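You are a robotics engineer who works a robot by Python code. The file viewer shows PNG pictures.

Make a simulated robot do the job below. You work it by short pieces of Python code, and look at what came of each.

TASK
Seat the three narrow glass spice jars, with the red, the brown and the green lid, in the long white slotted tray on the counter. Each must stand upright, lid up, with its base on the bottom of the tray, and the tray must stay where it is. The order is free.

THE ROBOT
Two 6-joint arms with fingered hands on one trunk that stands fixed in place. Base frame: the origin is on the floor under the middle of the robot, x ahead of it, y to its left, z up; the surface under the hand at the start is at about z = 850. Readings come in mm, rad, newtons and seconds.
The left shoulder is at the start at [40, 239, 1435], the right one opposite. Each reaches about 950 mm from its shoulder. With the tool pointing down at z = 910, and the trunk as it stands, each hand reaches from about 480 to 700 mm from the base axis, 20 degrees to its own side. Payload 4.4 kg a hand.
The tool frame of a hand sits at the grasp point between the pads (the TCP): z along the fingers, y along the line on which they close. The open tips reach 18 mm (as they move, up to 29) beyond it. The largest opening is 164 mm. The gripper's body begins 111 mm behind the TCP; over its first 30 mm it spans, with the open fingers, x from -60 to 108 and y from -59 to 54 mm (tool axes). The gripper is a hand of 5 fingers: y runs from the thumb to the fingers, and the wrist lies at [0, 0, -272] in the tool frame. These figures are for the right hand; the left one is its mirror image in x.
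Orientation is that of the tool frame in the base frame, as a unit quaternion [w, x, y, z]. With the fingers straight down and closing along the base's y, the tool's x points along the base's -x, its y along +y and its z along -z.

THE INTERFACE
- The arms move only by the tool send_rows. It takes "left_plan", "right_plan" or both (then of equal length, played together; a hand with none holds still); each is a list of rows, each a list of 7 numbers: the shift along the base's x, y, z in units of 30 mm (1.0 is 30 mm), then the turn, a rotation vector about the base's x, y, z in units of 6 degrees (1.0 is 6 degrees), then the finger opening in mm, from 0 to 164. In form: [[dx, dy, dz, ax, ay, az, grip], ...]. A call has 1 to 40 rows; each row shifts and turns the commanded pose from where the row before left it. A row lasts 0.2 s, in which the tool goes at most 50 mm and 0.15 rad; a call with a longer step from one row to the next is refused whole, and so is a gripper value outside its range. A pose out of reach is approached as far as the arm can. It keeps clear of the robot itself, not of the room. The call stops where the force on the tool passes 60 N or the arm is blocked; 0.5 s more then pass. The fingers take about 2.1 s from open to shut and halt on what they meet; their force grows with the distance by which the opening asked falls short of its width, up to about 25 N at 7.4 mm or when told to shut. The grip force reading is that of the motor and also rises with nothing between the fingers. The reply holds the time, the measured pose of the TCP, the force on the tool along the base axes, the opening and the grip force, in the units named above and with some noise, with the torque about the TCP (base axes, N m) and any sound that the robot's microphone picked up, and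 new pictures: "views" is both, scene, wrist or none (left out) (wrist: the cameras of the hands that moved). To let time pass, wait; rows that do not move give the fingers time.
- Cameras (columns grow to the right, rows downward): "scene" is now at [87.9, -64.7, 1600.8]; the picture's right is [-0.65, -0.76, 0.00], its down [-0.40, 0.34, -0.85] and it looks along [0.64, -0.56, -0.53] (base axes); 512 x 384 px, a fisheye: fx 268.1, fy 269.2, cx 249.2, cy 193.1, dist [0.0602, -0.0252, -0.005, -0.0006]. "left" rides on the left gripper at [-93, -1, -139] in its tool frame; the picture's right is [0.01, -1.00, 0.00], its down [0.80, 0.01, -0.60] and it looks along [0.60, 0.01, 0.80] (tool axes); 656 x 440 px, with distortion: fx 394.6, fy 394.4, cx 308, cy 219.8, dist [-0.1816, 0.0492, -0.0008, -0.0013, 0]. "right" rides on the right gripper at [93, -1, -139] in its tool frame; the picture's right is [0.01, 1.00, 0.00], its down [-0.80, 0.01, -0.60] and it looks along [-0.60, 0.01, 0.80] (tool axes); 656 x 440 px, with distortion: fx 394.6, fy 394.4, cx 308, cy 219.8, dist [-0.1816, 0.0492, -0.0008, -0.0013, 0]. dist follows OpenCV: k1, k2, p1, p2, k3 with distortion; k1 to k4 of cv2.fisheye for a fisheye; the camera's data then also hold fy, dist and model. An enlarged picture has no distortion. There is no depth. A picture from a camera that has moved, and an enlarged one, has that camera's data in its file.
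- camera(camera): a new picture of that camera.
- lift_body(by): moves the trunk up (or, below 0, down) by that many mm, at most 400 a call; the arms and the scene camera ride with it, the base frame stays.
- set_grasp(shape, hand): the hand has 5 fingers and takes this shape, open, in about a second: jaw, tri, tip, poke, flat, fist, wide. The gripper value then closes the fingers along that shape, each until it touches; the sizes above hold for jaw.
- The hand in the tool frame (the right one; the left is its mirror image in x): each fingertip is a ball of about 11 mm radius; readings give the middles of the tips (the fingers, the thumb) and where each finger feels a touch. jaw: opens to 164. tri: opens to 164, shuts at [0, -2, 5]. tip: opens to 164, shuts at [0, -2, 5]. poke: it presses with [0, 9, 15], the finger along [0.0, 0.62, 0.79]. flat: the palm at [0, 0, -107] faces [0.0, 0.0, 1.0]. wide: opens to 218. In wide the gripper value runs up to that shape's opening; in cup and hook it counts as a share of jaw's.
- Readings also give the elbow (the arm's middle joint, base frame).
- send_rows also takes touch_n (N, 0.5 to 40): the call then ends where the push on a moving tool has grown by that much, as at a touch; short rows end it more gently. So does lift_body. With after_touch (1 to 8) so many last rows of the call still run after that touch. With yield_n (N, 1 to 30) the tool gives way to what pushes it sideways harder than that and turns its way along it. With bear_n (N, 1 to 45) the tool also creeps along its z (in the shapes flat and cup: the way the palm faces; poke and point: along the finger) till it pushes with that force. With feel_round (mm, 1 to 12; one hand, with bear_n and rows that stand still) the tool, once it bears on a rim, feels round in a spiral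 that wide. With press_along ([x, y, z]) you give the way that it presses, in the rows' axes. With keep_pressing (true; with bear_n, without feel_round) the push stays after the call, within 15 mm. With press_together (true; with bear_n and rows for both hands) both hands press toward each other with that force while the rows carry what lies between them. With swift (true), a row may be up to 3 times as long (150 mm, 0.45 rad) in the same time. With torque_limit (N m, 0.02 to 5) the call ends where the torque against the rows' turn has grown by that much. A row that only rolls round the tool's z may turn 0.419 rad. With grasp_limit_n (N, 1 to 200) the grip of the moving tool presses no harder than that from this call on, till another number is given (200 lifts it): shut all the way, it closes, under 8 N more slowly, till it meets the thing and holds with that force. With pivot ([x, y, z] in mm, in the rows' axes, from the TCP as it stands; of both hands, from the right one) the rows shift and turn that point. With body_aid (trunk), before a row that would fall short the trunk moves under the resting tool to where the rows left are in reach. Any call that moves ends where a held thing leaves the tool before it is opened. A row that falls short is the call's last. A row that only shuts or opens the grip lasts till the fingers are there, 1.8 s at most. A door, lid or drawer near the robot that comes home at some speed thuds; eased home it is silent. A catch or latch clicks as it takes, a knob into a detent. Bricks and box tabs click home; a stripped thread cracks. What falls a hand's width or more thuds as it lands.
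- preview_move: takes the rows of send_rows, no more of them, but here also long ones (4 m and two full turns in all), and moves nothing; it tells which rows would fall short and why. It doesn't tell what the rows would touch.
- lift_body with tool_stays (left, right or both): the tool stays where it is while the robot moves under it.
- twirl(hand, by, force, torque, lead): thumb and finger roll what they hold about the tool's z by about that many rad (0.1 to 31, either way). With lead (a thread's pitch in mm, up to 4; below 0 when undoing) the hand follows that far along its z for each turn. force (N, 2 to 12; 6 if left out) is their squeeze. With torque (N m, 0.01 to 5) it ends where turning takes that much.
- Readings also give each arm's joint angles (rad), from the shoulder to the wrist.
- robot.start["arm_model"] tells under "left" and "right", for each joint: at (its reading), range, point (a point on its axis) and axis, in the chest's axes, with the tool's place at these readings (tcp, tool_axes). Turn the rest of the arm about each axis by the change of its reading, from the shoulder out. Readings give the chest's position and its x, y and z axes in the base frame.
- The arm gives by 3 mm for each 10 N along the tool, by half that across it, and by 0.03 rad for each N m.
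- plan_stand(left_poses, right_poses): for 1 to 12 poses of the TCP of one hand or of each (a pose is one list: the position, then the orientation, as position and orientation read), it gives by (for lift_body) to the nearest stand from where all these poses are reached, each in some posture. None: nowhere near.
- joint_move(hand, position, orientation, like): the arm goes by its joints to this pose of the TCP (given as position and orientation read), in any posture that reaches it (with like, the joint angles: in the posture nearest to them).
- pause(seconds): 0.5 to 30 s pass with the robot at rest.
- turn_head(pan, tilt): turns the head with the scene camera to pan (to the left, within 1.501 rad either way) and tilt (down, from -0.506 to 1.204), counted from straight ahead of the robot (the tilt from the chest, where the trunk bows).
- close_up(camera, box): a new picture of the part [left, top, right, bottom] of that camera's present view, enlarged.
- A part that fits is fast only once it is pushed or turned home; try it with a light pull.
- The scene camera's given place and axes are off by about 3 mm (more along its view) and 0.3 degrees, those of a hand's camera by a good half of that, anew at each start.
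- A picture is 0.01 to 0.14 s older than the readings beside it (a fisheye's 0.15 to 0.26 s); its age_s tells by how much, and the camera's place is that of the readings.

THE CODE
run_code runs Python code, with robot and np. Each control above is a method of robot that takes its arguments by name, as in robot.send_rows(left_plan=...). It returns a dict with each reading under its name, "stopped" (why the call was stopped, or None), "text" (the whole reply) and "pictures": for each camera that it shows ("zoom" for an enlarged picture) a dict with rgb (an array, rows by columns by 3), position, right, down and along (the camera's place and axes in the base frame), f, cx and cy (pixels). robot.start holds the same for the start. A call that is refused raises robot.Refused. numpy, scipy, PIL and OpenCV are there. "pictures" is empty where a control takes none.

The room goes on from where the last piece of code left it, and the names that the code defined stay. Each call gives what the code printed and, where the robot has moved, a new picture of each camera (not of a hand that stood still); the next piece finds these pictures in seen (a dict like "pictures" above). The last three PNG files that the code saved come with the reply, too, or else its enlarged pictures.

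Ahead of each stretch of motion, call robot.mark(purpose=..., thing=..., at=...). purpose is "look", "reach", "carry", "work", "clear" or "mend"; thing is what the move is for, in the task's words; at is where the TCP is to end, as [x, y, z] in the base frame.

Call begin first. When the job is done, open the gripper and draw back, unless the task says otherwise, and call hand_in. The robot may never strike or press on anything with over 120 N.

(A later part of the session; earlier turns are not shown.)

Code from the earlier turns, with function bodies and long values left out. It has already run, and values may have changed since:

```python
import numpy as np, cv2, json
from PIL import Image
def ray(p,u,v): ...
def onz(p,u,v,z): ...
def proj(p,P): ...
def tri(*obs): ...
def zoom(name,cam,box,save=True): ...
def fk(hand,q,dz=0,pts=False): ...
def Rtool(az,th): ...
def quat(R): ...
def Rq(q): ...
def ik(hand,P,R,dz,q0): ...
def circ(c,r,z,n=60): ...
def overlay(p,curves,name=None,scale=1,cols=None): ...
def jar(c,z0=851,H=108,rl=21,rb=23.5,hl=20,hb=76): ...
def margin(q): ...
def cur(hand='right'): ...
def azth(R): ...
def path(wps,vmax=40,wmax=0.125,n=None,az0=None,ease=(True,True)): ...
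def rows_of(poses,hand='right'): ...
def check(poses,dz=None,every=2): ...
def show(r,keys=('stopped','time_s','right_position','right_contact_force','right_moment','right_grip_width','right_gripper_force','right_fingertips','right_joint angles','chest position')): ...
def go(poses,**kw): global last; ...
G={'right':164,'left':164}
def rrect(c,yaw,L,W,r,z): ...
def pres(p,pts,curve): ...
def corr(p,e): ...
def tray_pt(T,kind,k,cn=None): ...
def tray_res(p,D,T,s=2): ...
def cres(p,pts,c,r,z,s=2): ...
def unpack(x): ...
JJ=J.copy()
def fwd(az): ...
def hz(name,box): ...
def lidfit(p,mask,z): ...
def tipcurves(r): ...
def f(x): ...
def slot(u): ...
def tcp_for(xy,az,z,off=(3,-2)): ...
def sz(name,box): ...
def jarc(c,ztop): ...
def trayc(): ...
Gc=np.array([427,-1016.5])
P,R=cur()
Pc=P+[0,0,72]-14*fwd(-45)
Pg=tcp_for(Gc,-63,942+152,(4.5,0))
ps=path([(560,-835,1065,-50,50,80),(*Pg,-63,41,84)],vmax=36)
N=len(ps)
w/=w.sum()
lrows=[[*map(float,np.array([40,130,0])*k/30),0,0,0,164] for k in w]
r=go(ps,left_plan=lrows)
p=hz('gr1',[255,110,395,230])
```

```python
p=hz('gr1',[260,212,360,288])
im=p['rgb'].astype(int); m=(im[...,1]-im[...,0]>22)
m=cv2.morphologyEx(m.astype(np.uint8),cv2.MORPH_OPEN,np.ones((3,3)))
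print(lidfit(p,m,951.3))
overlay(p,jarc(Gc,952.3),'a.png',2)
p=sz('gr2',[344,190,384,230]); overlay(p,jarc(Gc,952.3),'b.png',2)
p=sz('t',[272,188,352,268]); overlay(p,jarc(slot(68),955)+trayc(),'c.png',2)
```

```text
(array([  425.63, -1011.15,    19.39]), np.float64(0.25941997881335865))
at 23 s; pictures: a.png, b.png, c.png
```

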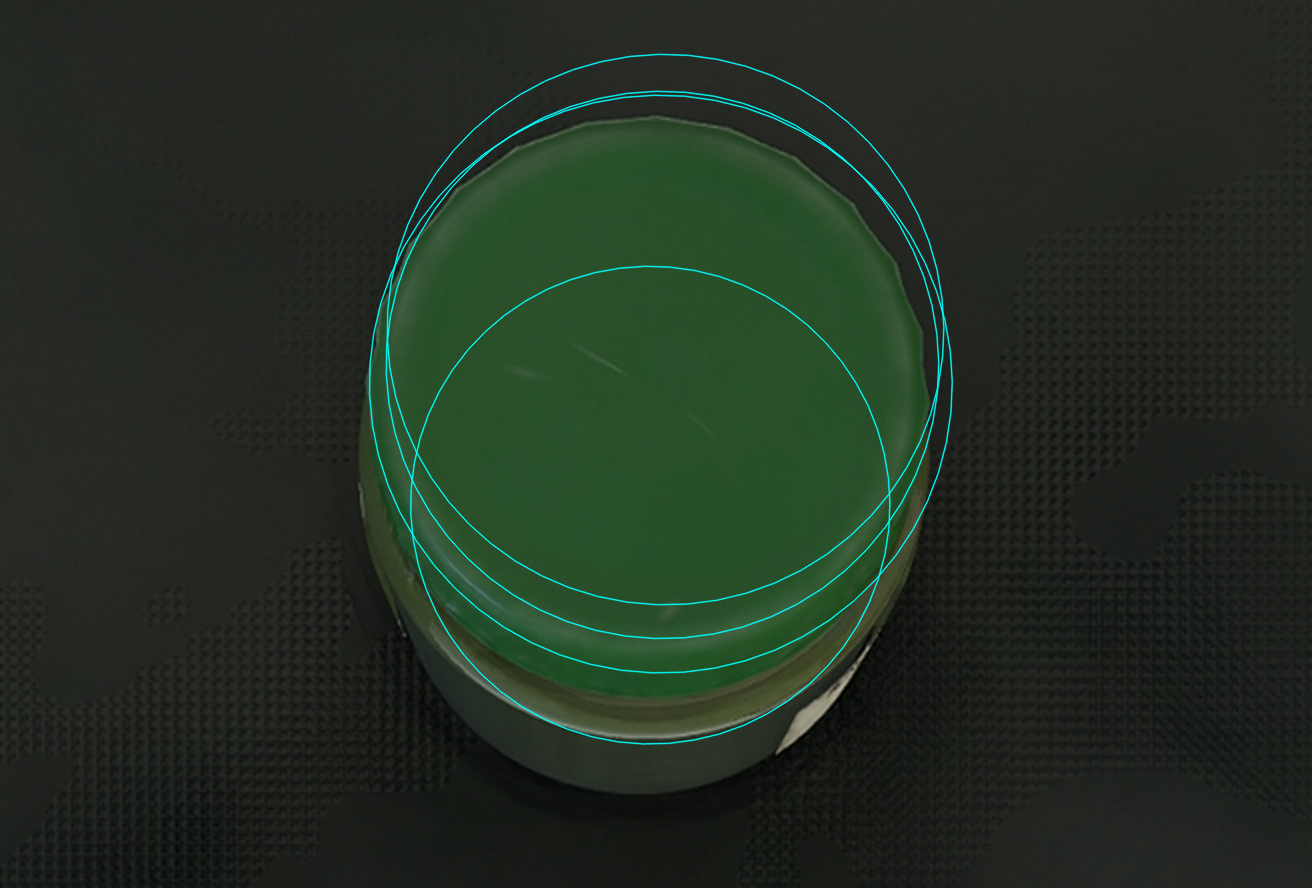

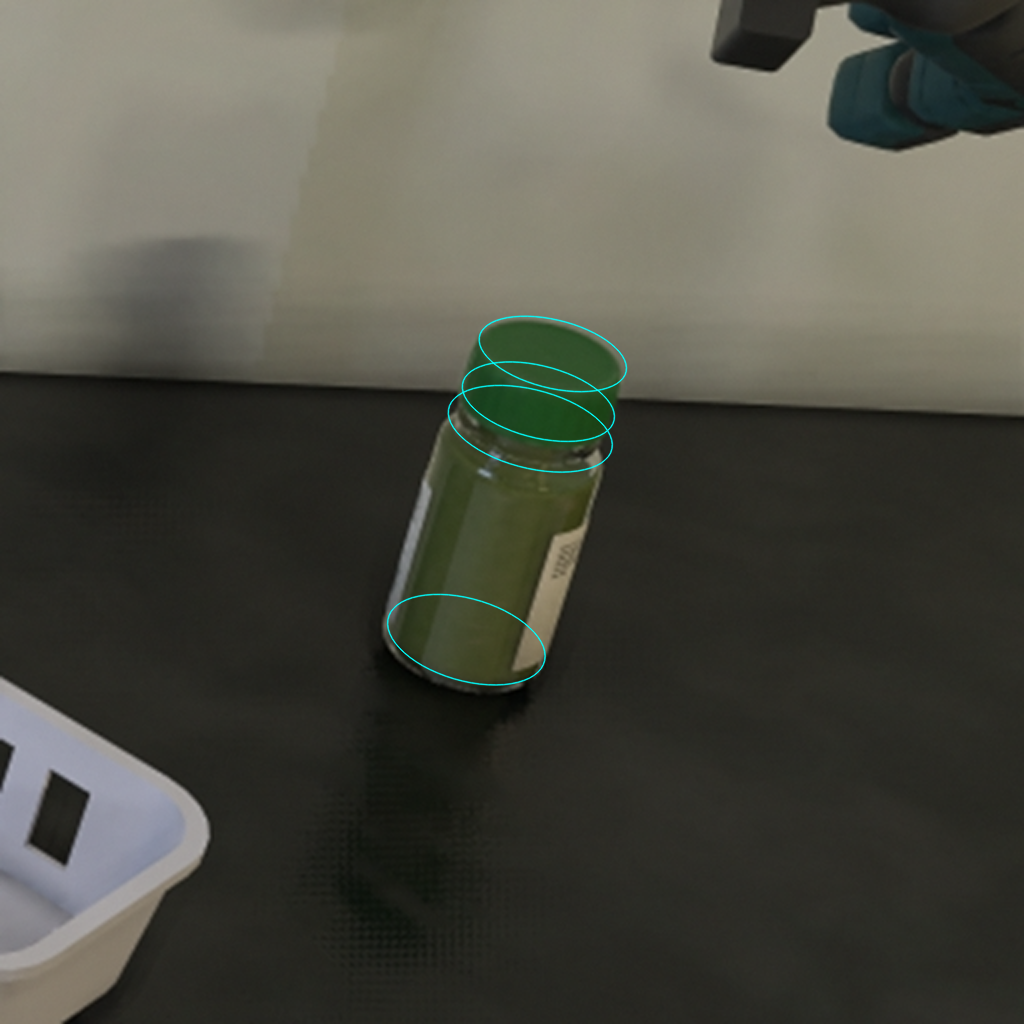

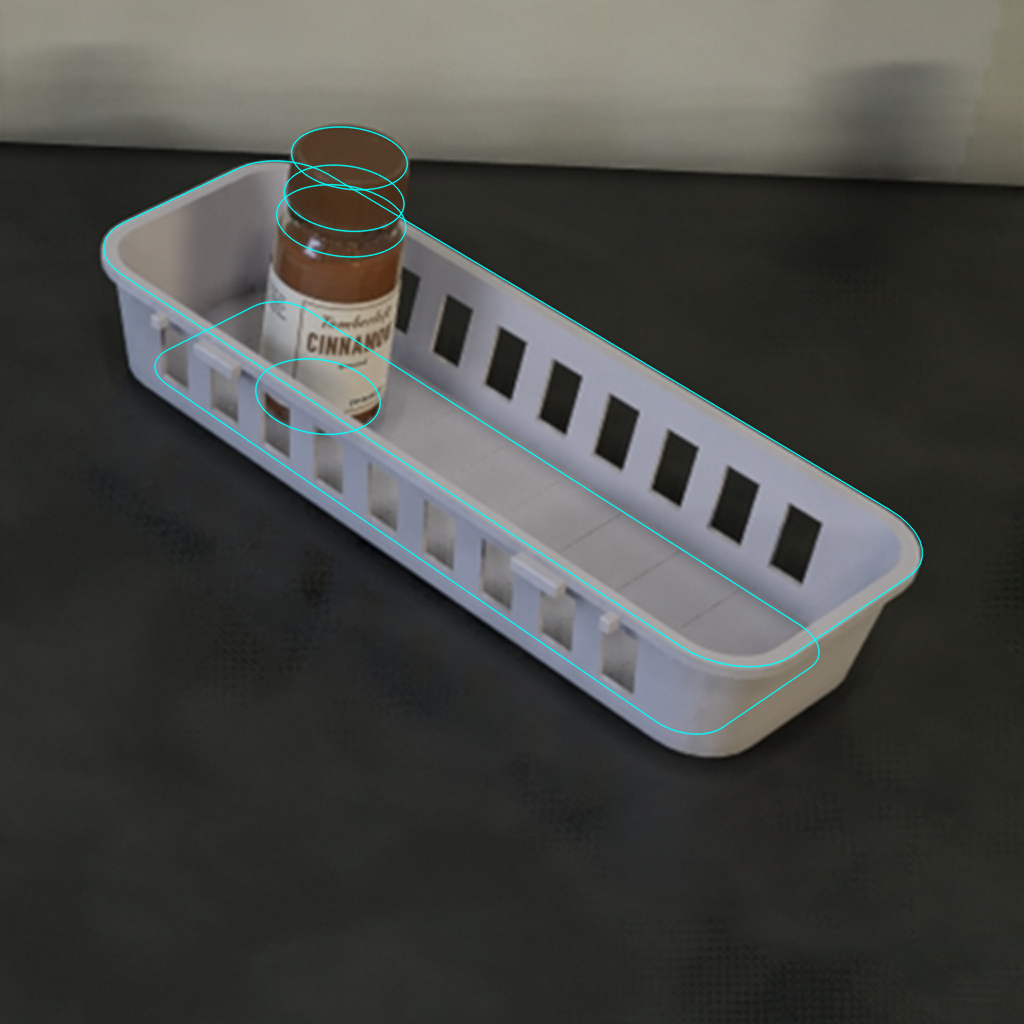

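```python
Gc=np.array([426.1,-1012.5])
r=robot.lift_body(by=-140); last=r; show(r)
if r['stopped'] is None:
    Pg=tcp_for(Gc,-63,942,(4.5,-1))
    ps=path([(*Pg,-63,41,60)],n=3)
    r=go(ps); print(Pg)
    p=hz('g1',[160,60,480,320]);W,cv=tipcurves(last);print(np.array(W))
    overlay(p,cv+[circ(Gc,18.95,951.3)],'a.png',2)
```

```text
stopped None
time_s 24.9
right_position [424.2, -1012.1, 954.9]
right_contact_force [0.0, -0.9, 0.8]
right_moment [0.0, -0.03, -0.02]
right_grip_width 82.0
right_gripper_force 0.1
right_fingertips [[43.2, 52.4, 7.2], [13.9, 51.6, 5.9], [-14.0, 52.2, 7.6], [-43.0, 52.4, 6.9], [-0.1, -55.6, 2.9]]
right_joint angles [0.229, 1.367, 0.0, 0.749, -2.238, 0.766, -1.037]
chest position [14.9, -4.4, 1213.4]
az,th [-62.77  41.01] y_z 0.0001
stopped None
time_s 26.0
right_position [422.3, -1009.3, 941.3]
right_contact_force [0.5, 0.7, 0.2]
right_moment [0.02, -0.01, 0.01]
right_grip_width 63.3
right_gripper_force 0.2
right_fingertips [[43.0, 41.9, 7.8], [13.8, 41.5, 6.2], [-14.7, 42.3, 7.0], [-42.4, 41.7, 7.1], [-0.6, -46.4, 2.8]]
right_joint angles [0.208, 1.351, 0.0, 0.764, -2.255, 0.75, -1.009]
chest position [15.2, -4.5, 1213.3]
az,th [-62.47  40.97] y_z -0.0006
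right joints allow a turn about the tool's z of [4.014, -1.92]
[  423.17 -1008.94   942.  ]
[[  400.88 -1058.89   968.63]
 [  391.84 -1040.66   947.63]
 [  382.79 -1024.99   925.59]
 [  374.97 -1008.67   904.6 ]
 [  464.24  -989.38   939.04]]
at 26 s; pictures: scene, right, left, a.png
```

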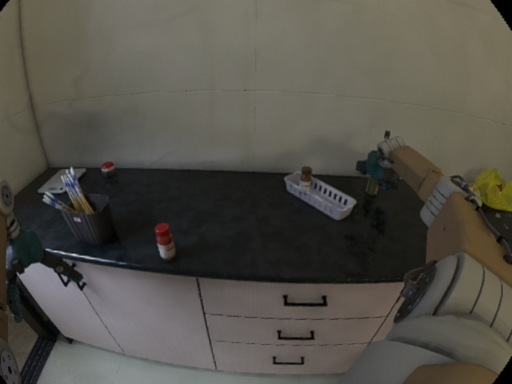

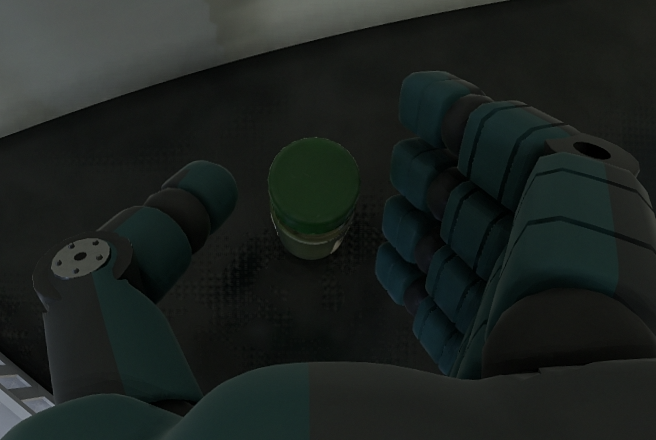

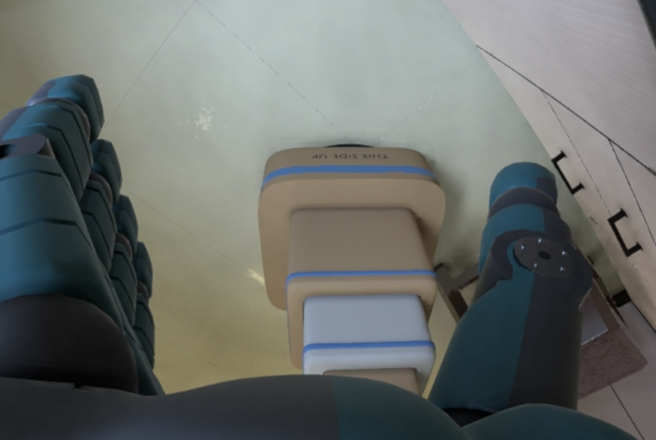

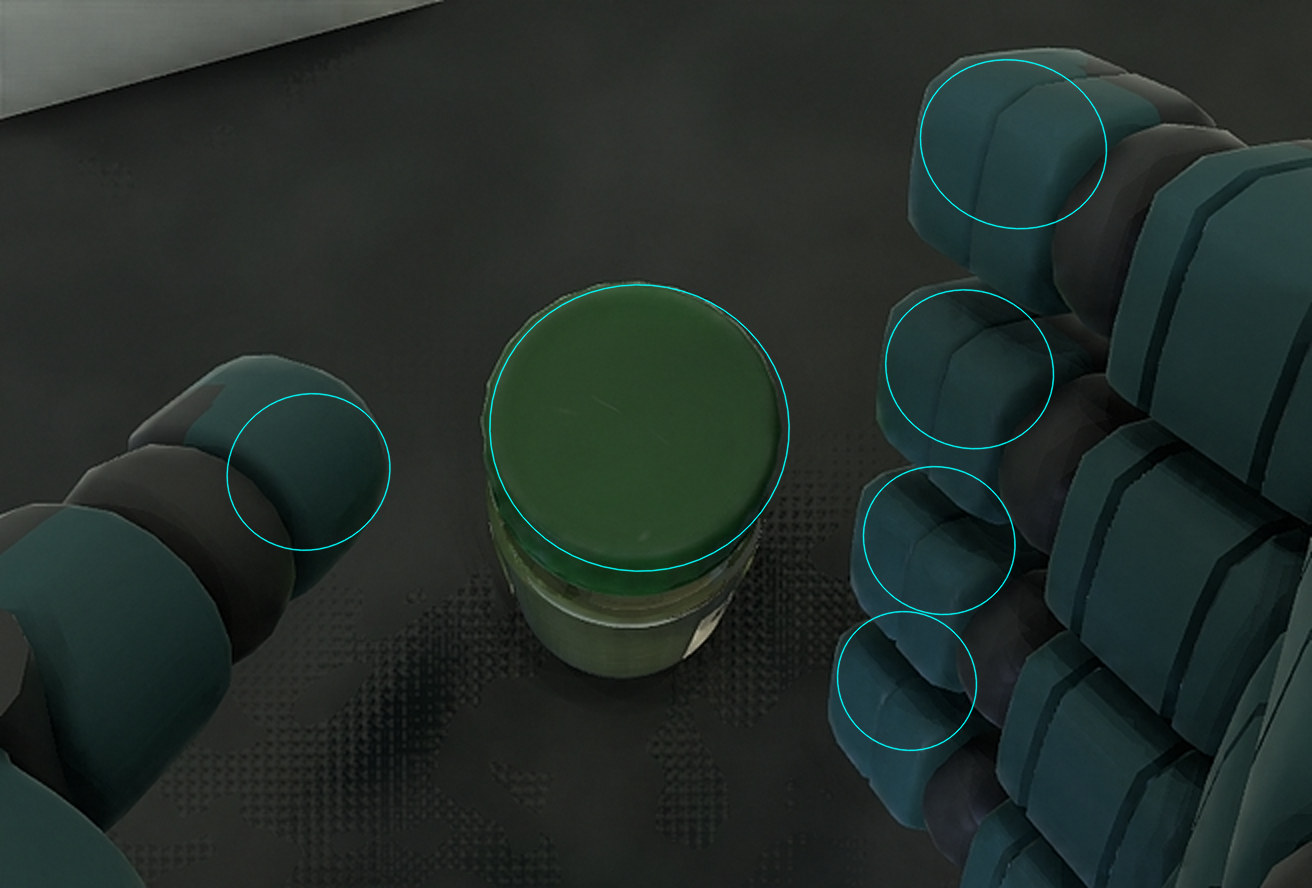

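```python
P,R=cur()
r=go([(P,R,0)]*4,grasp_limit_n=16)
p=hz('g2',[160,60,480,320]);W,cv=tipcurves(last)
overlay(p,jarc(Gc,952.3),'a.png',2)
p=sz('gr2',[352,160,392,200]); overlay(p,jarc(Gc,952.3),'b.png',2)
```

```text
stopped None
time_s 28.1
right_position [424.1, -1010.3, 941.2]
right_contact_force [0.0, -0.3, 1.6]
right_moment [-0.02, 0.0, 0.02]
right_grip_width 33.6
right_gripper_force 0.1
right_fingertips [[43.1, 24.0, 6.7], [14.3, 24.4, 7.0], [-13.9, 25.1, 7.4], [-43.2, 24.0, 7.4], [0.0, -35.8, 2.7]]
right_joint angles [0.215, 1.349, 0.0, 0.757, -2.255, 0.75, -1.016]
chest position [15.1, -4.5, 1213.3]
az,th [-62.59  41.08] y_z -0.0003
left_mean force [0.0, 0.06, 0.16]
right_mean force [-0.15, -0.28, 0.37]
right_touch [None, [12.8, 16.0, 4.0], [-14.9, 16.2, 12.6], None, [-0.3, -22.5, 3.7]]
right joints allow a turn about the tool's z of [4.014, -1.92]
at 28 s; pictures: scene, right, a.png, b.png
```

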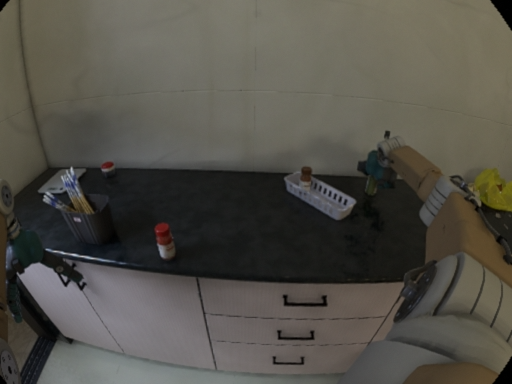

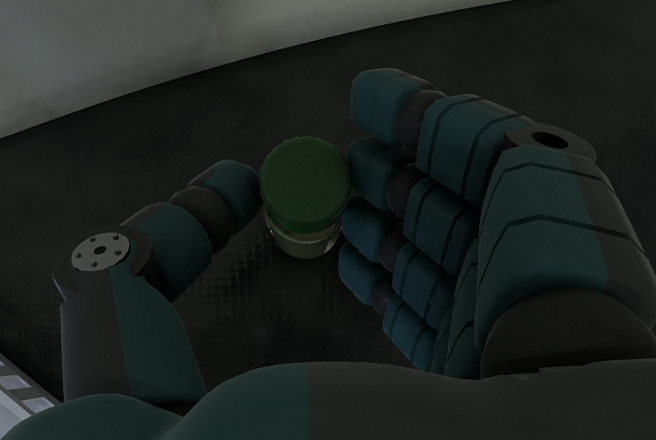

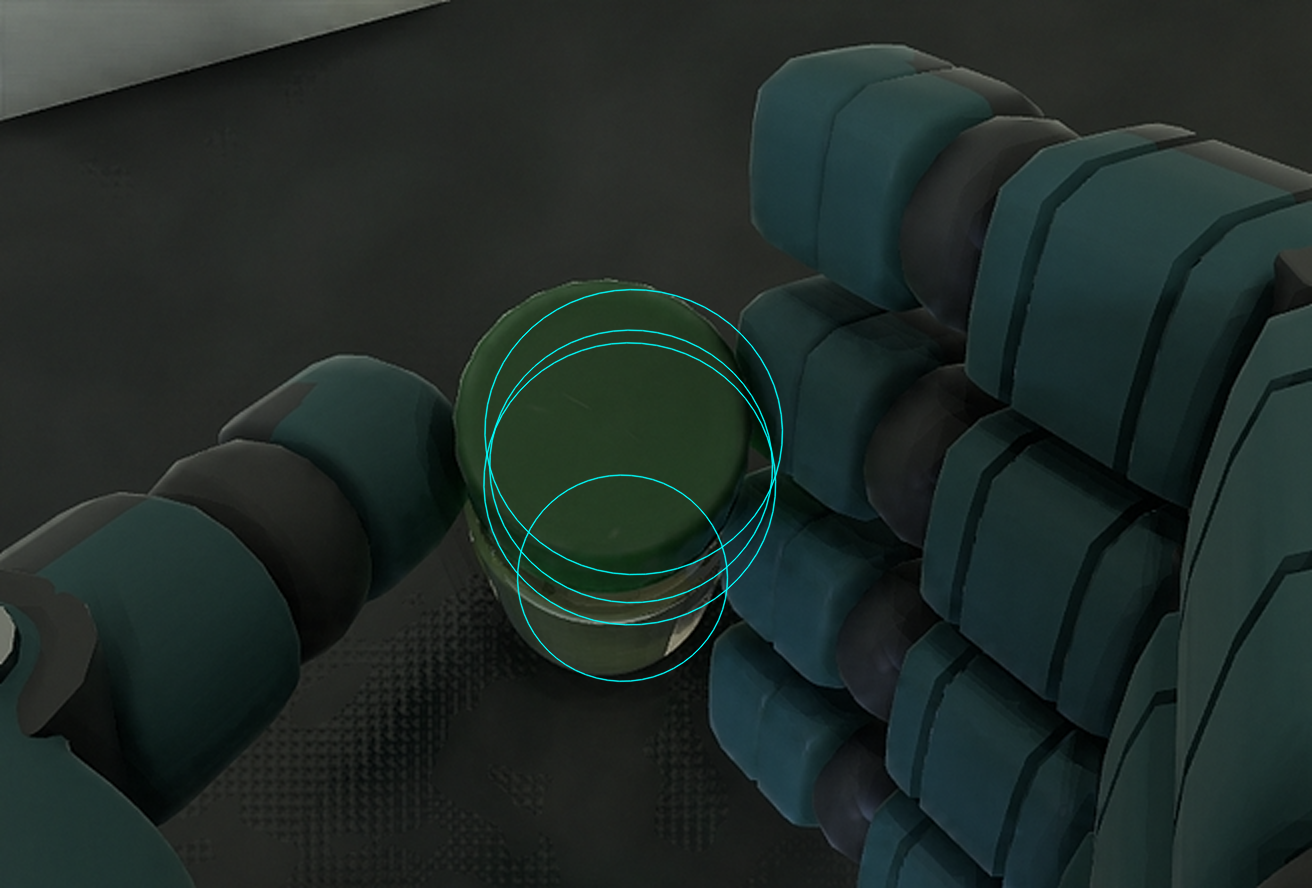

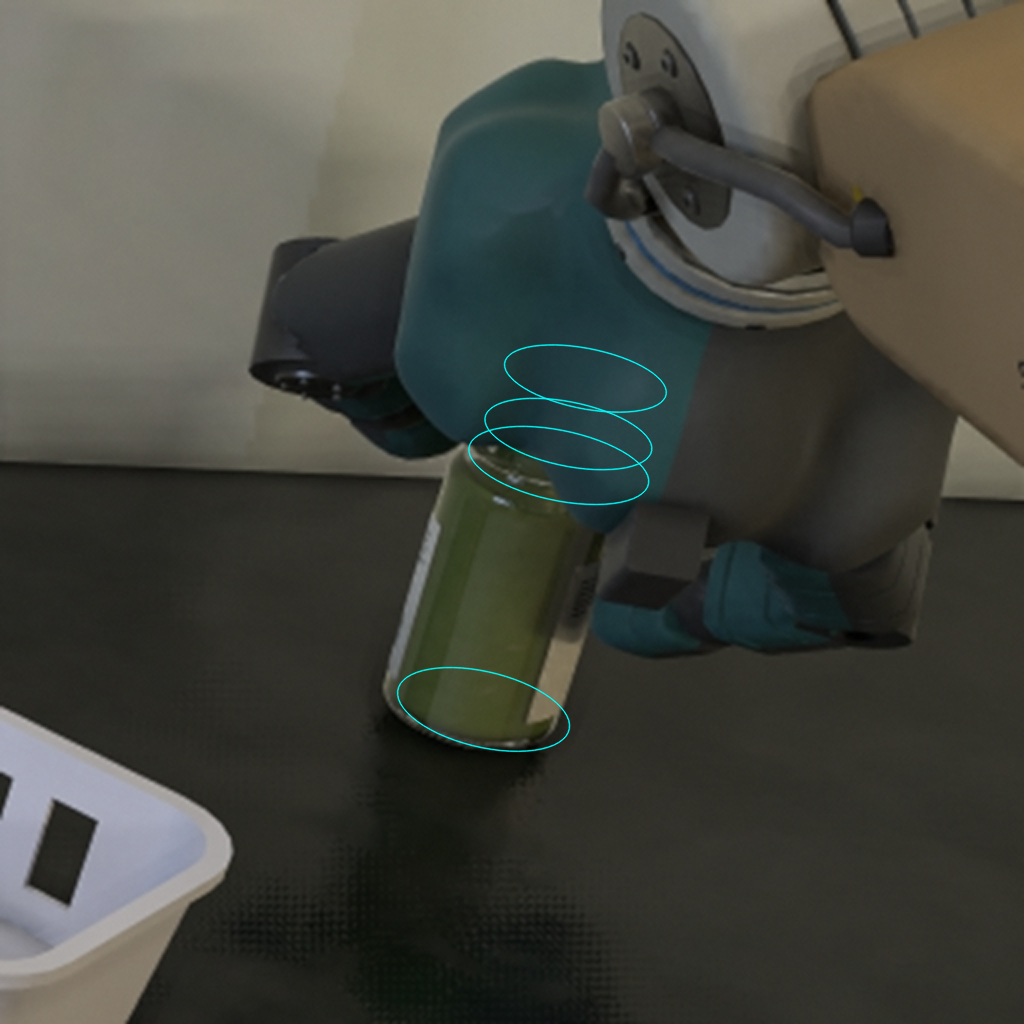

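```python
r=robot.pause(seconds=0.6); last=r; show(r)
if r['right_gripper_force']>8:
    P,R=cur()
    Ph=tcp_for(slot(-4),-50,1008,(4.5,-4))
    robot.mark(purpose='carry',thing='spice jar with the green lid',at=[float(Ph[0]),float(Ph[1]),944])
    ps=path([(P[0]+2,P[1]+8,985,-62,41,0),(P[0]+30,P[1]+70,1020,-59,41,0),(Ph[0]-15,Ph[1]-30,1020,-51.5,41,0),(*Ph,-50,41,0)],vmax=26)
    check(ps,every=3)
    t=robot.preview_move(right_plan=rows_of(ps+[(Ph-[0,0,68],Rtool(-50,41),0)]))['text']; print(t)
    if t.startswith('every'):
        r=go(ps)
        P,R=cur(); c=(P+4.5*fwd(azth(R)[0])-4*R[:,1])[:2]
        p=hz('h1',[160,60,480,320]);overlay(p,jarc(c,P[2]+11)+trayc(),'a.png',2)
        p=sz('h1s',[285,150,345,210]); overlay(p,jarc(c,P[2]+11)+trayc(),'b.png',2)
```

```text
stopped None
time_s 28.7
right_position [424.0, -1010.2, 941.0]
right_contact_force [-1.3, 0.2, 1.3]
right_moment [-0.04, 0.1, -0.06]
right_grip_width 32.9
right_gripper_force 15.5
right_fingertips [[43.5, 22.5, 6.4], [13.8, 23.3, 6.7], [-14.6, 23.0, 6.4], [-42.8, 22.7, 7.4], [0.0, -35.5, 2.7]]
right_joint angles [0.216, 1.349, 0.0, 0.757, -2.257, 0.752, -1.018]
chest position [15.1, -4.4, 1213.3]
az,th [-62.64  41.04] y_z -0.0008
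left_mean force [0.07, -0.1, 0.1]
right_mean force [-0.8, -0.41, 1.1]
right_touch [None, [13.0, 14.1, 3.6], [-13.6, 15.7, 11.2], None, [-0.3, -23.4, 3.5]]
0 [  424. -1010.   948.] [-63.  41.] [ 0.26  1.33  0.    0.72 -2.29  0.78 -1.06] 0.0 0
3 [ 434. -984. 1004.] [-61.  41.] [ 0.15  1.45  0.    0.93 -2.21  0.87 -0.94] 0.0 0
6 [ 465. -919. 1020.] [-58.  41.] [ 0.03  1.53  0.    1.19 -2.22  0.93 -0.73] 0.0 0
9 [ 500. -854. 1020.] [-53.  41.] [ 0.04  1.52  0.    1.38 -2.29  1.01 -0.63] 0.0 0
12 [ 530. -797. 1011.] [-50.  41.] [ 0.1   1.43  0.    1.5  -2.39  1.11 -0.6 ] 0.0 0
13 [ 533. -791. 1008.] [-50.  41.] [ 0.11  1.42  0.    1.51 -2.41  1.12 -0.59] 0.0 0
every row is in reach
right fingertips at the last pose, as now bent (base frame): [[536.0, -831.0, 967.0], [524.0, -816.0, 945.0], [512.0, -802.0, 924.0], [500.0, -787.0, 902.0], [561.0, -770.0, 937.0]]
stopped None
time_s 32.8
right_position [532.8, -789.9, 1007.2]
right_contact_force [0.7, -0.7, -1.7]
right_moment [0.01, -0.05, 0.02]
right_grip_width 32.5
right_gripper_force 16.3
right_fingertips [[43.7, 21.0, 8.1], [13.7, 21.8, 7.1], [-14.2, 22.0, 7.0], [-42.6, 22.2, 6.8], [0.4, -33.3, 2.1]]
right_joint angles [0.065, 1.48, 0.0, 1.546, -2.386, 1.084, -0.515]
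chest position [15.6, -5.9, 1212.8]
az,th [-50.61  40.88] y_z -0.0015
right_touch [None, [12.1, 14.5, 3.7], [-12.7, 13.4, 12.0], None, [-0.2, -21.3, 3.6]]
right joints allow a turn about the tool's z of [3.491, -2.443]
at 33 s; pictures: scene, right, a.png, b.png
```

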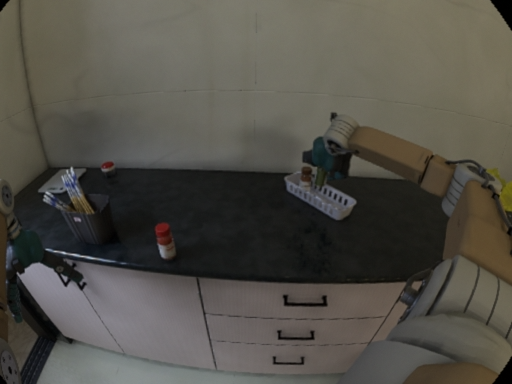

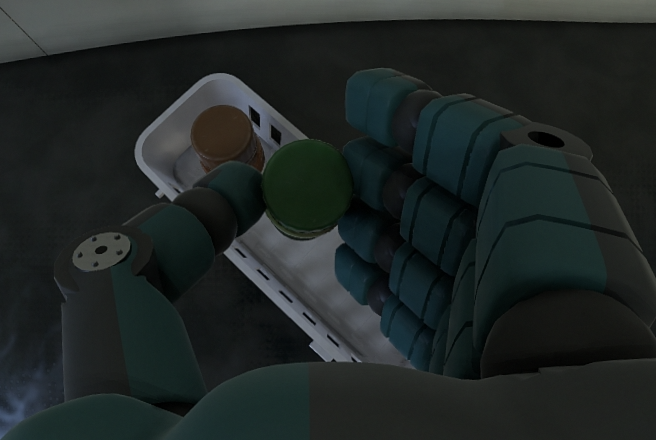

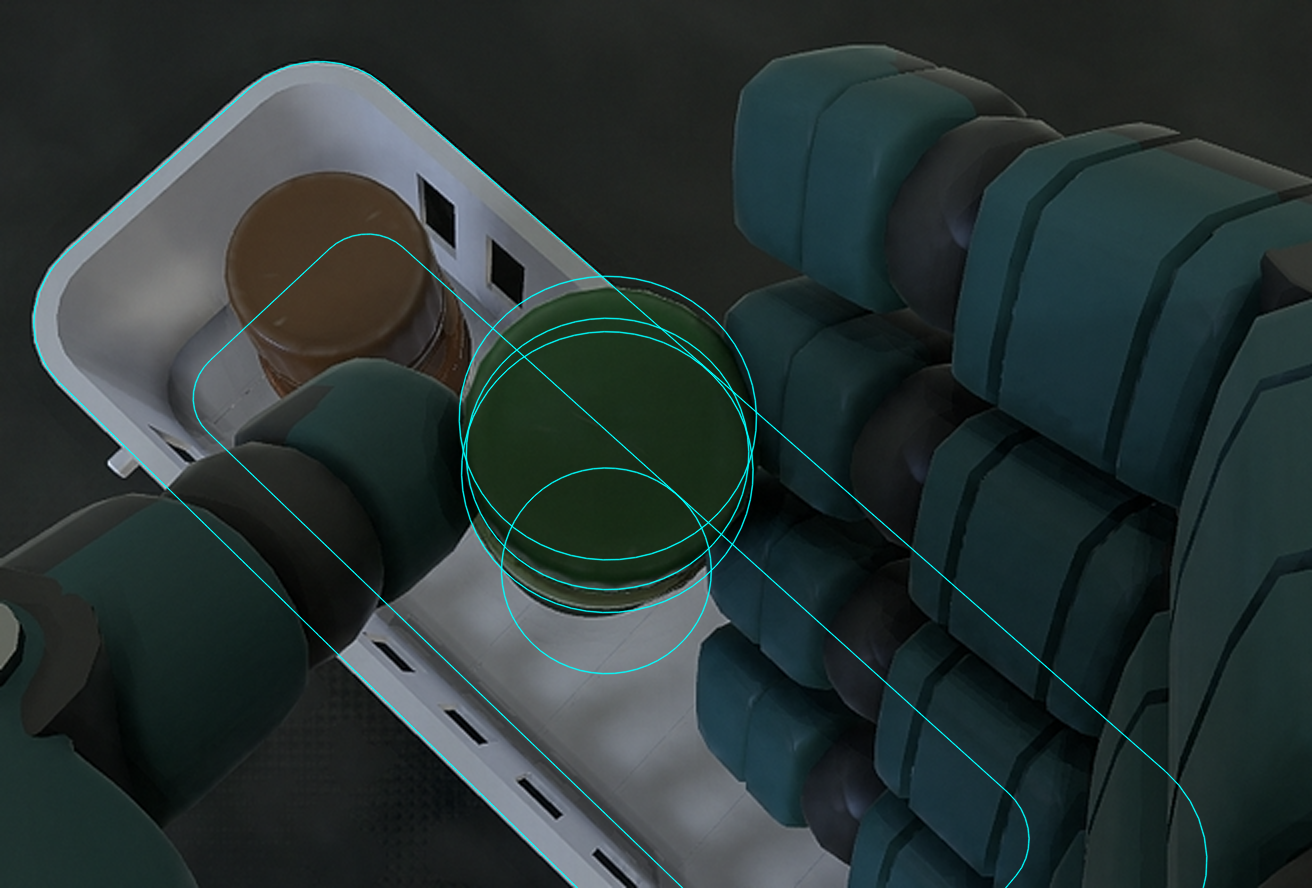

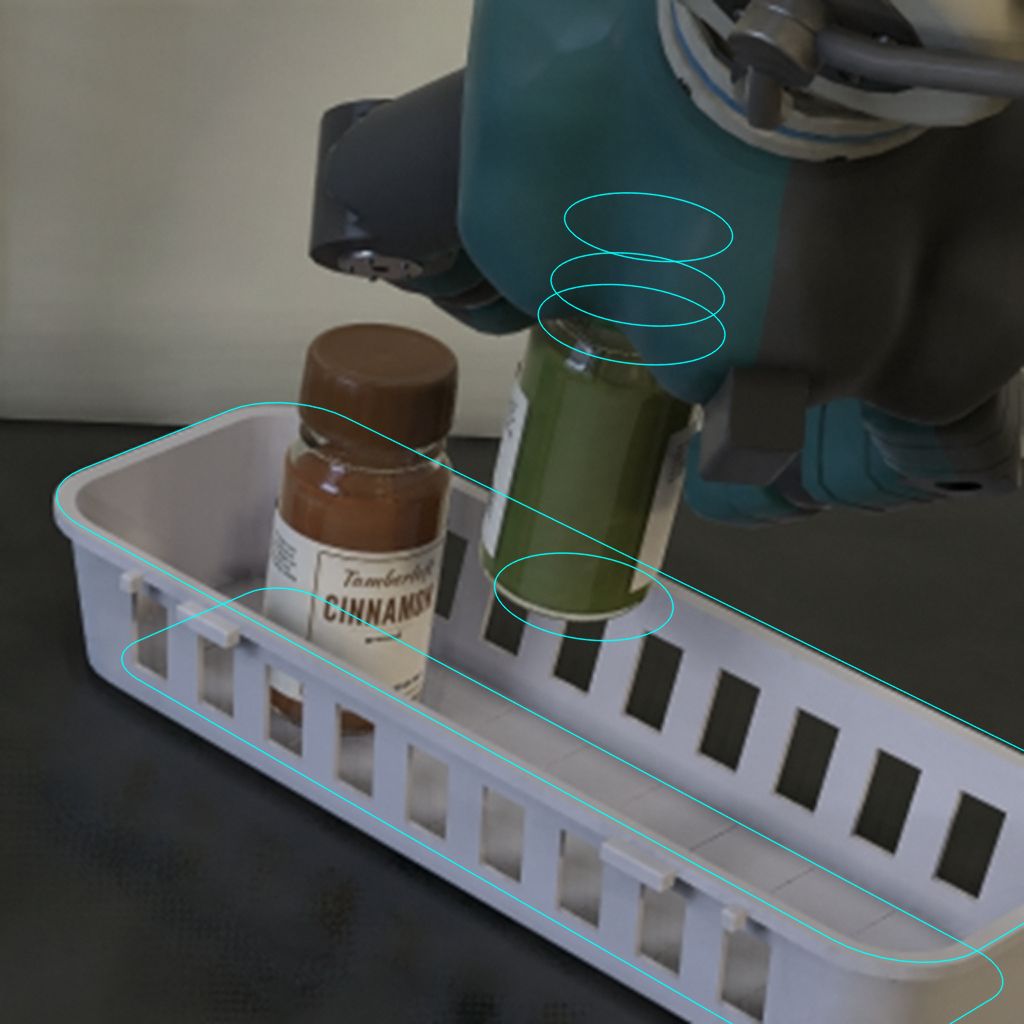

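```python
Pd=tcp_for(slot(-4),-50,955,(4.5,-4.5))
P,R=cur()
ps=path([(Pd[0],Pd[1],990,-50,47,0),(*Pd,-50,49.5,0)],vmax=16,wmax=0.06)
r=go(ps)
P,R=cur(); c=(P+4.5*fwd(azth(R)[0])-4*R[:,1])[:2]
p=hz('h1',[160,60,480,320]);overlay(p,jarc(c,P[2]+10.5)+trayc(),'a.png',2)
p=sz('h1s',[285,155,345,215]); overlay(p,jarc(c,P[2]+10.5),'b.png',2)
```

```text
stopped None
time_s 34.6
right_position [531.1, -792.2, 954.3]
right_contact_force [0.6, 0.4, -1.3]
right_moment [0.0, 0.0, 0.01]
right_grip_width 32.0
right_gripper_force 16.3
right_fingertips [[43.7, 21.0, 8.1], [13.7, 21.8, 7.1], [-14.2, 22.0, 7.0], [-42.6, 22.2, 6.8], [0.4, -33.3, 2.1]]
right_joint angles [0.168, 1.353, 0.0, 1.407, -2.321, 1.152, -0.73]
chest position [15.8, -5.9, 1212.8]
az,th [-49.52  49.19] y_z 0.0025
right_touch [None, [12.8, 15.1, 4.2], [-13.3, 14.3, 11.7], None, [-0.1, -22.1, 2.6]]
right joints allow a turn about the tool's z of [3.665, -2.094]
at 35 s; pictures: scene, right, a.png, b.png
```

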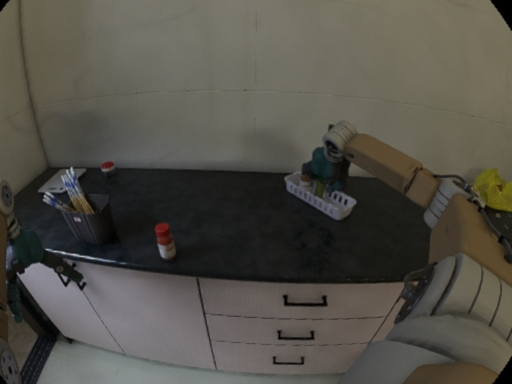

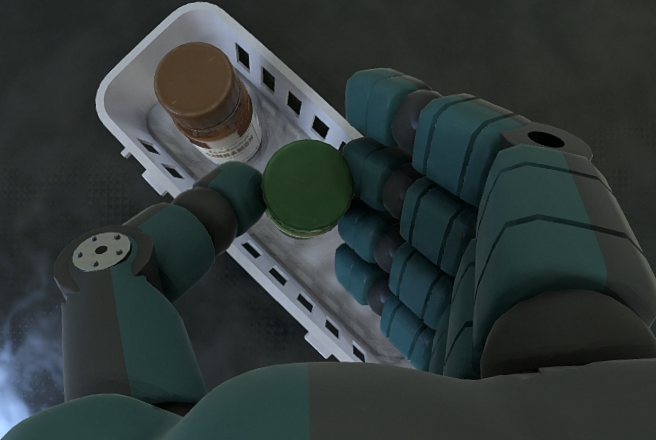

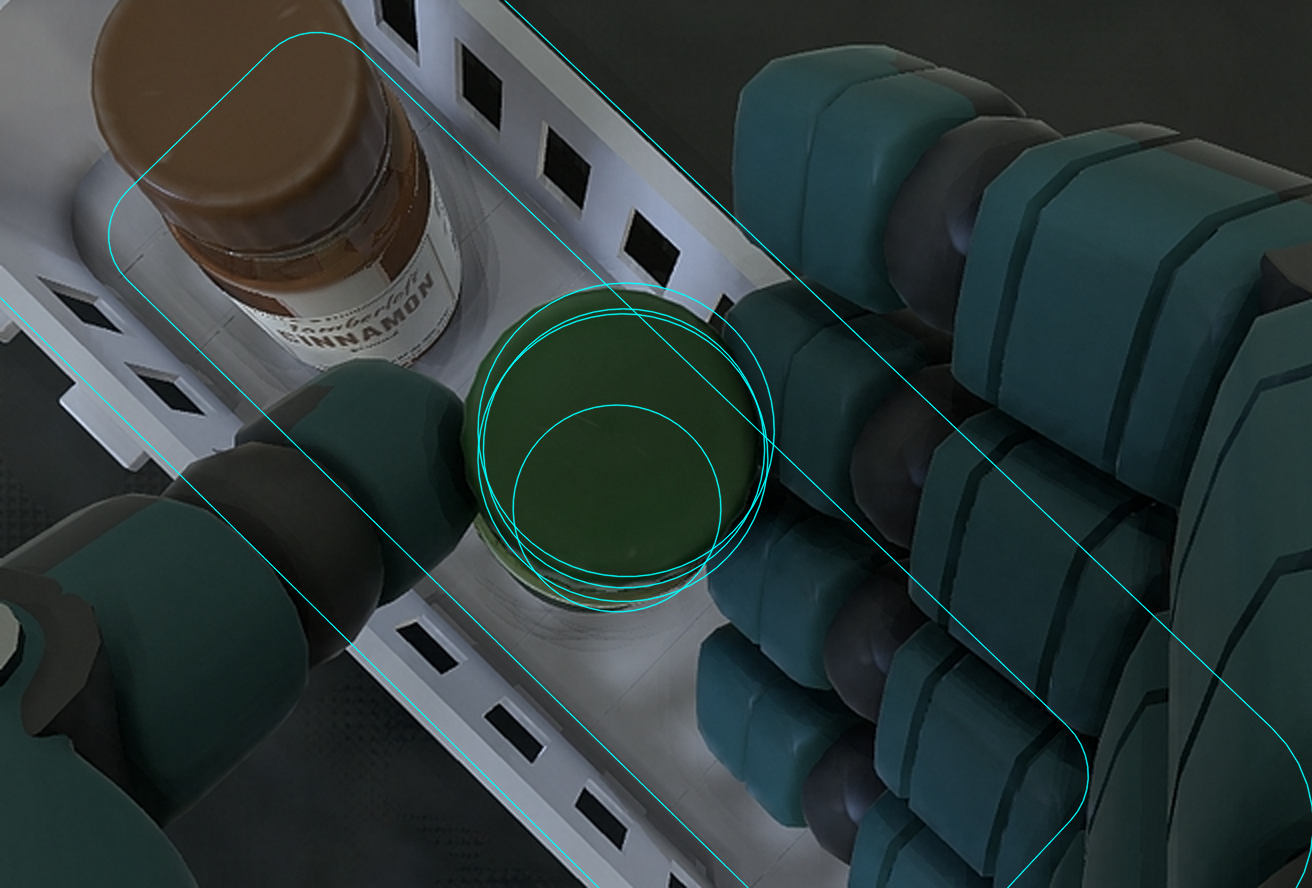

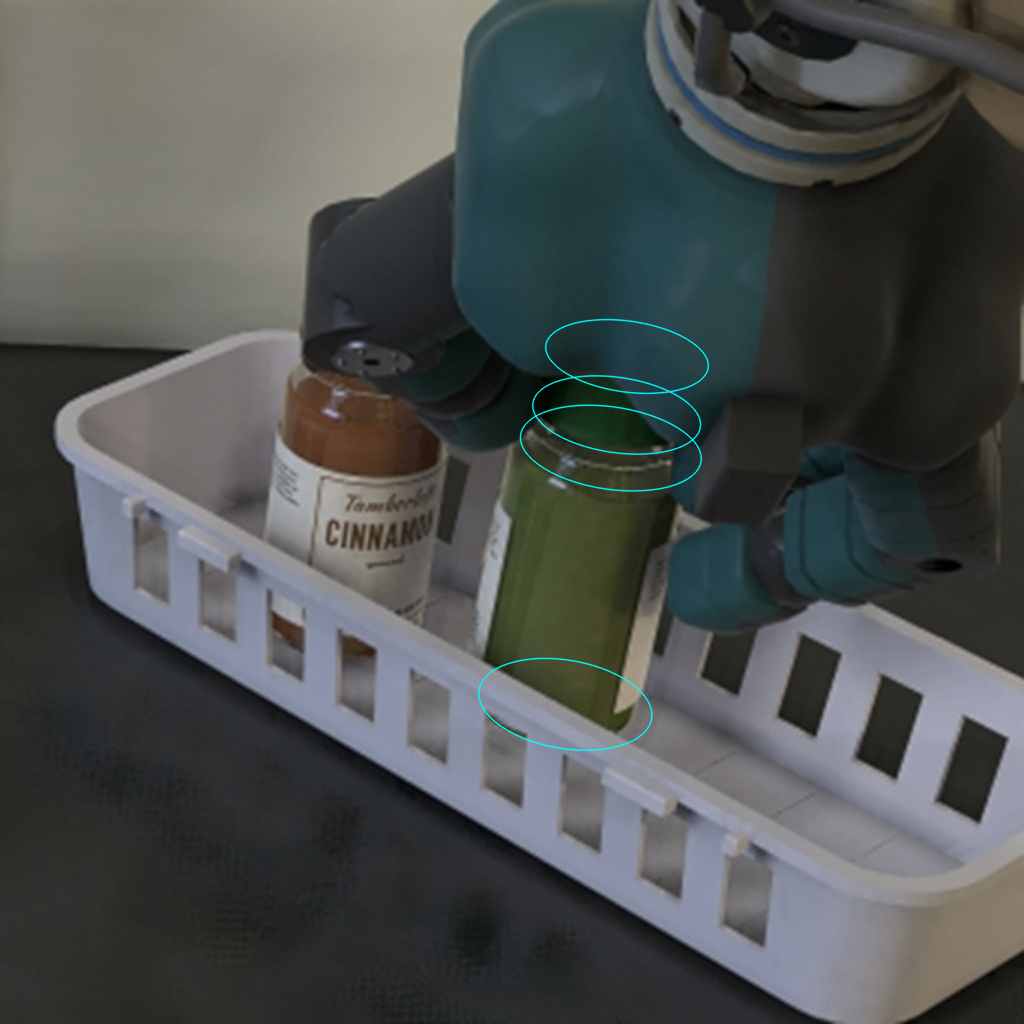

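```python
P,R=cur()
ps=[(P+[0,0,-3*(i+1)],R,0) for i in range(6)]
r=go(ps,touch_n=2.5)
P,R=cur(); c=(P+4*fwd(azth(R)[0])-6*R[:,1])[:2]
p=hz('h1',[160,60,480,320]);overlay(p,jarc(c,P[2]+10.5)+trayc(),'a.png',2)
```

```text
stopped stopped in row 5 (right hand): the force on the tool changed by as much as was asked; the commanded pose now lies on the row's line, as far along as the tool got
time_s 36.1
right_position [531.3, -792.1, 944.9]
right_contact_force [-0.1, -0.4, 0.9]
right_moment [-0.01, 0.01, 0.01]
right_grip_width 32.3
right_gripper_force 15.8
right_fingertips [[43.7, 21.0, 8.1], [13.7, 21.8, 7.1], [-14.2, 22.0, 7.0], [-42.6, 22.2, 6.8], [0.4, -33.3, 2.1]]
right_joint angles [0.166, 1.332, 0.0, 1.4, -2.339, 1.141, -0.731]
chest position [15.6, -5.6, 1212.9]
az,th [-49.61  49.21] y_z 0.0018
right_touch [None, [12.0, 15.5, 4.0], [-13.4, 14.3, 12.8], None, [-0.4, -21.8, 2.7]]
right joints allow a turn about the tool's z of [3.665, -2.094]
stopped in row 5 (right hand) the force on the tool changed by as much as was asked; the commanded pose now lies on the row's line, as far along as the tool got
at 36 s; pictures: scene, right, a.png
```

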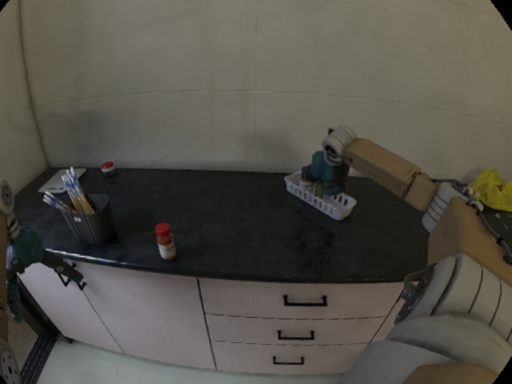

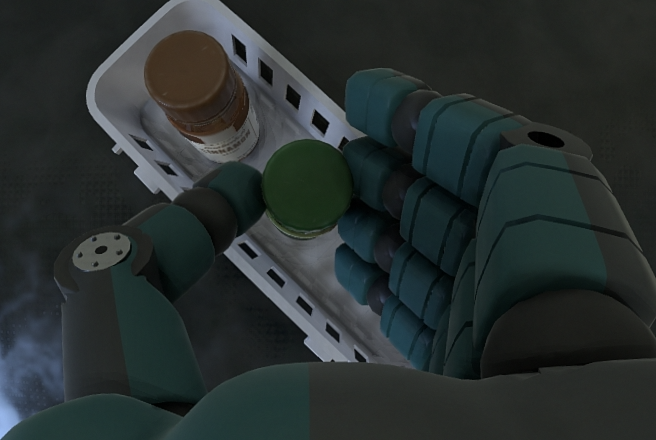

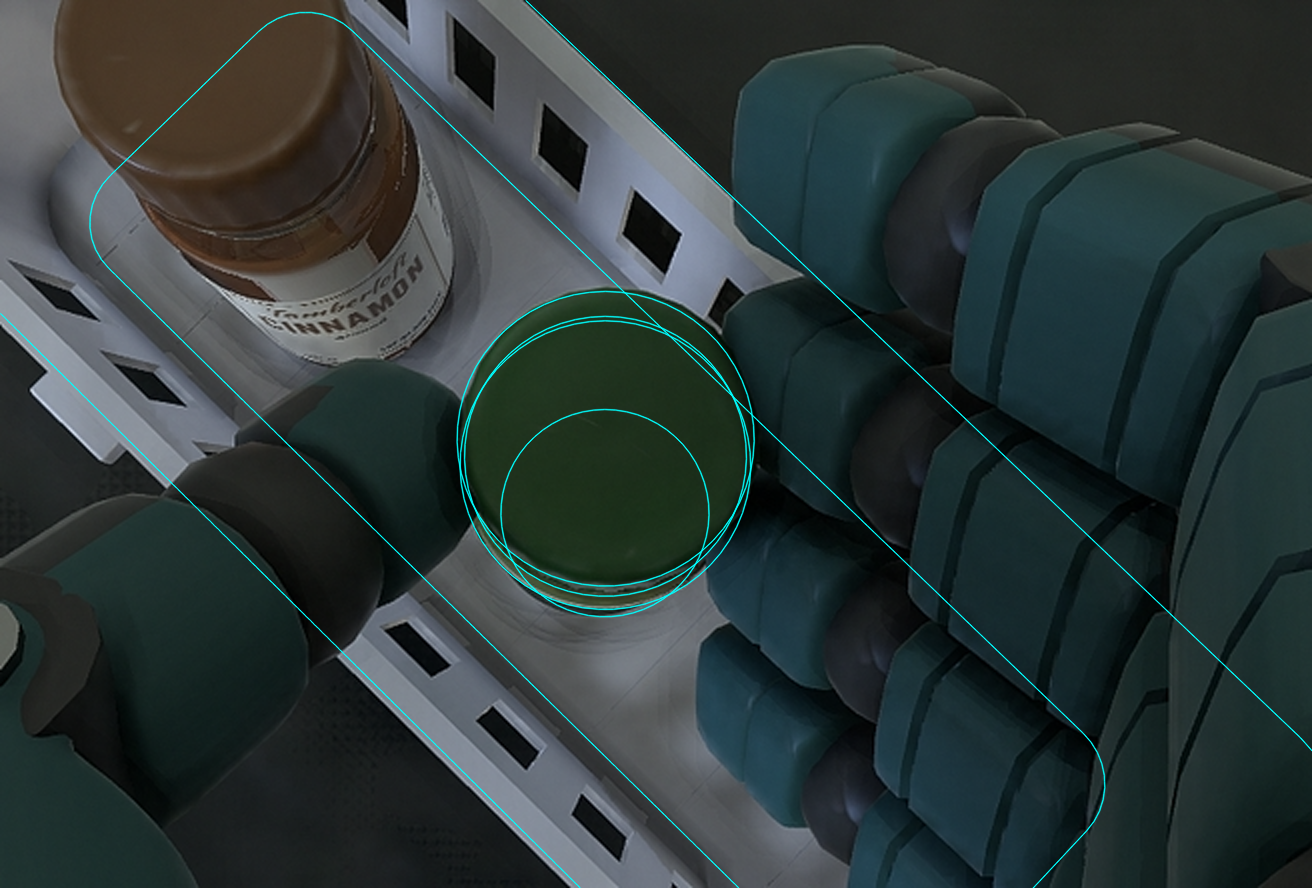

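```python
Rc=JJ[:2].copy(); dz=last['chest position'][2]-1421.7
for th in (56,60,64):
    for az in (10,15,20,25):
        for z in (946,1020):
            q,e=ik('right',tcp_for(Rc,az,z),Rtool(az,th),dz,[0.5,.4,0,1.8,-2.7,1.6,-1.4]); print(th,az,z,q,round(e,1),end=' | ')
        print()
for th in (60,64):
  for az in (-50,-35,-20):
    for z in (948,1020):
        q,e=ik('right',tcp_for(slot(-78),az,z),Rtool(az,th),dz,[0.1,1.4,0,1.5,-2.2,1.1,-.7]); print(th,az,z,q,round(e,1),end=' | ')
    print()
```

```text
56 10 946 [ 0.59  0.34  0.    1.86 -2.75  1.8  -1.44] 0.0 | 56 10 1020 [ 0.73  0.42  0.    1.87 -2.65  1.94 -1.36] 0.0 | 
56 15 946 [ 0.59  0.38  0.    1.84 -2.66  1.78 -1.5 ] 0.0 | 56 15 1020 [ 0.73  0.46  0.    1.86 -2.56  1.9  -1.42] 0.0 | 
56 20 946 [ 0.59  0.42  0.    1.82 -2.57  1.75 -1.57] 0.0 | 56 20 1020 [ 0.72  0.5   0.    1.83 -2.47  1.87 -1.48] 0.0 | 
56 25 946 [ 0.59  0.45  0.    1.8  -2.49  1.73 -1.64] 0.0 | 56 25 1020 [ 0.72  0.53  0.    1.81 -2.39  1.84 -1.55] 0.0 | 
60 10 946 [ 0.64  0.34  0.    1.8  -2.74  1.87 -1.45] 0.0 | 60 10 1020 [ 0.78  0.41  0.    1.81 -2.64  2.   -1.37] 0.0 | 
60 15 946 [ 0.64  0.37  0.    1.79 -2.66  1.84 -1.51] 0.0 | 60 15 1020 [ 0.77  0.44  0.    1.8  -2.56  1.97 -1.43] 0.0 | 
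60 20 946 [ 0.64  0.41  0.    1.77 -2.58  1.82 -1.58] 0.0 | 60 20 1020 [ 0.77  0.48  0.    1.78 -2.49  1.94 -1.5 ] 0.0 | 
60 25 946 [ 0.64  0.44  0.    1.75 -2.51  1.81 -1.65] 0.0 | 60 25 1020 [ 0.77  0.51  0.    1.75 -2.42  1.92 -1.57] 0.0 | 
64 10 946 [ 0.69  0.33  0.    1.74 -2.74  1.92 -1.45] 0.0 | 64 10 1020 [ 0.81  0.42  0.    1.74 -2.61  2.01 -1.38] 10.3 | 
64 15 946 [ 0.69  0.36  0.    1.73 -2.67  1.91 -1.52] 0.0 | 64 15 1020 [ 0.81  0.44  0.    1.73 -2.56  2.01 -1.45] 5.0 | 
64 20 946 [ 0.69  0.39  0.    1.71 -2.6   1.89 -1.59] 0.0 | 64 20 1020 [ 0.82  0.46  0.    1.71 -2.51  2.01 -1.51] 0.1 | 
64 25 946 [ 0.69  0.42  0.    1.69 -2.54  1.88 -1.66] 0.0 | 64 25 1020 [ 0.82  0.48  0.    1.69 -2.45  1.99 -1.59] 0.0 | 
60 -50 948 [-0.    1.52  0.    1.41 -1.99  1.17 -0.78] 0.0 | 60 -50 1020 [-0.    1.68  0.    1.41 -1.82  1.2  -0.8 ] 0.0 | 
60 -35 948 [-0.13  1.61  0.    1.37 -1.73  0.97 -1.12] 0.0 | 60 -35 1020 [-0.29  1.88  0.    1.35 -1.39  0.87 -1.17] 0.0 | 
60 -20 948 [-0.15  1.62  0.    1.27 -1.48  0.92 -1.57] 0.0 | 60 -20 1020 [-0.34  1.88  0.    1.25 -1.12  0.85 -1.66] 0.0 | 
64 -50 948 [ 0.1   1.47  0.    1.33 -1.98  1.28 -0.87] 0.0 | 64 -50 1020 [ 0.15  1.58  0.    1.32 -1.87  1.35 -0.89] 0.0 | 
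64 -35 948 [ 0.01  1.53  0.    1.29 -1.77  1.14 -1.2 ] 0.0 | 64 -35 1020 [ 0.02  1.67  0.    1.28 -1.63  1.19 -1.22] 0.0 | 
64 -20 948 [-0.01  1.54  0.    1.2  -1.58  1.1  -1.6 ] 0.0 | 64 -20 1020 [ 0.01  1.68  0.    1.19 -1.46  1.16 -1.6 ] 0.0 |
at 36 s; pictures: none, as the robot has not moved
```

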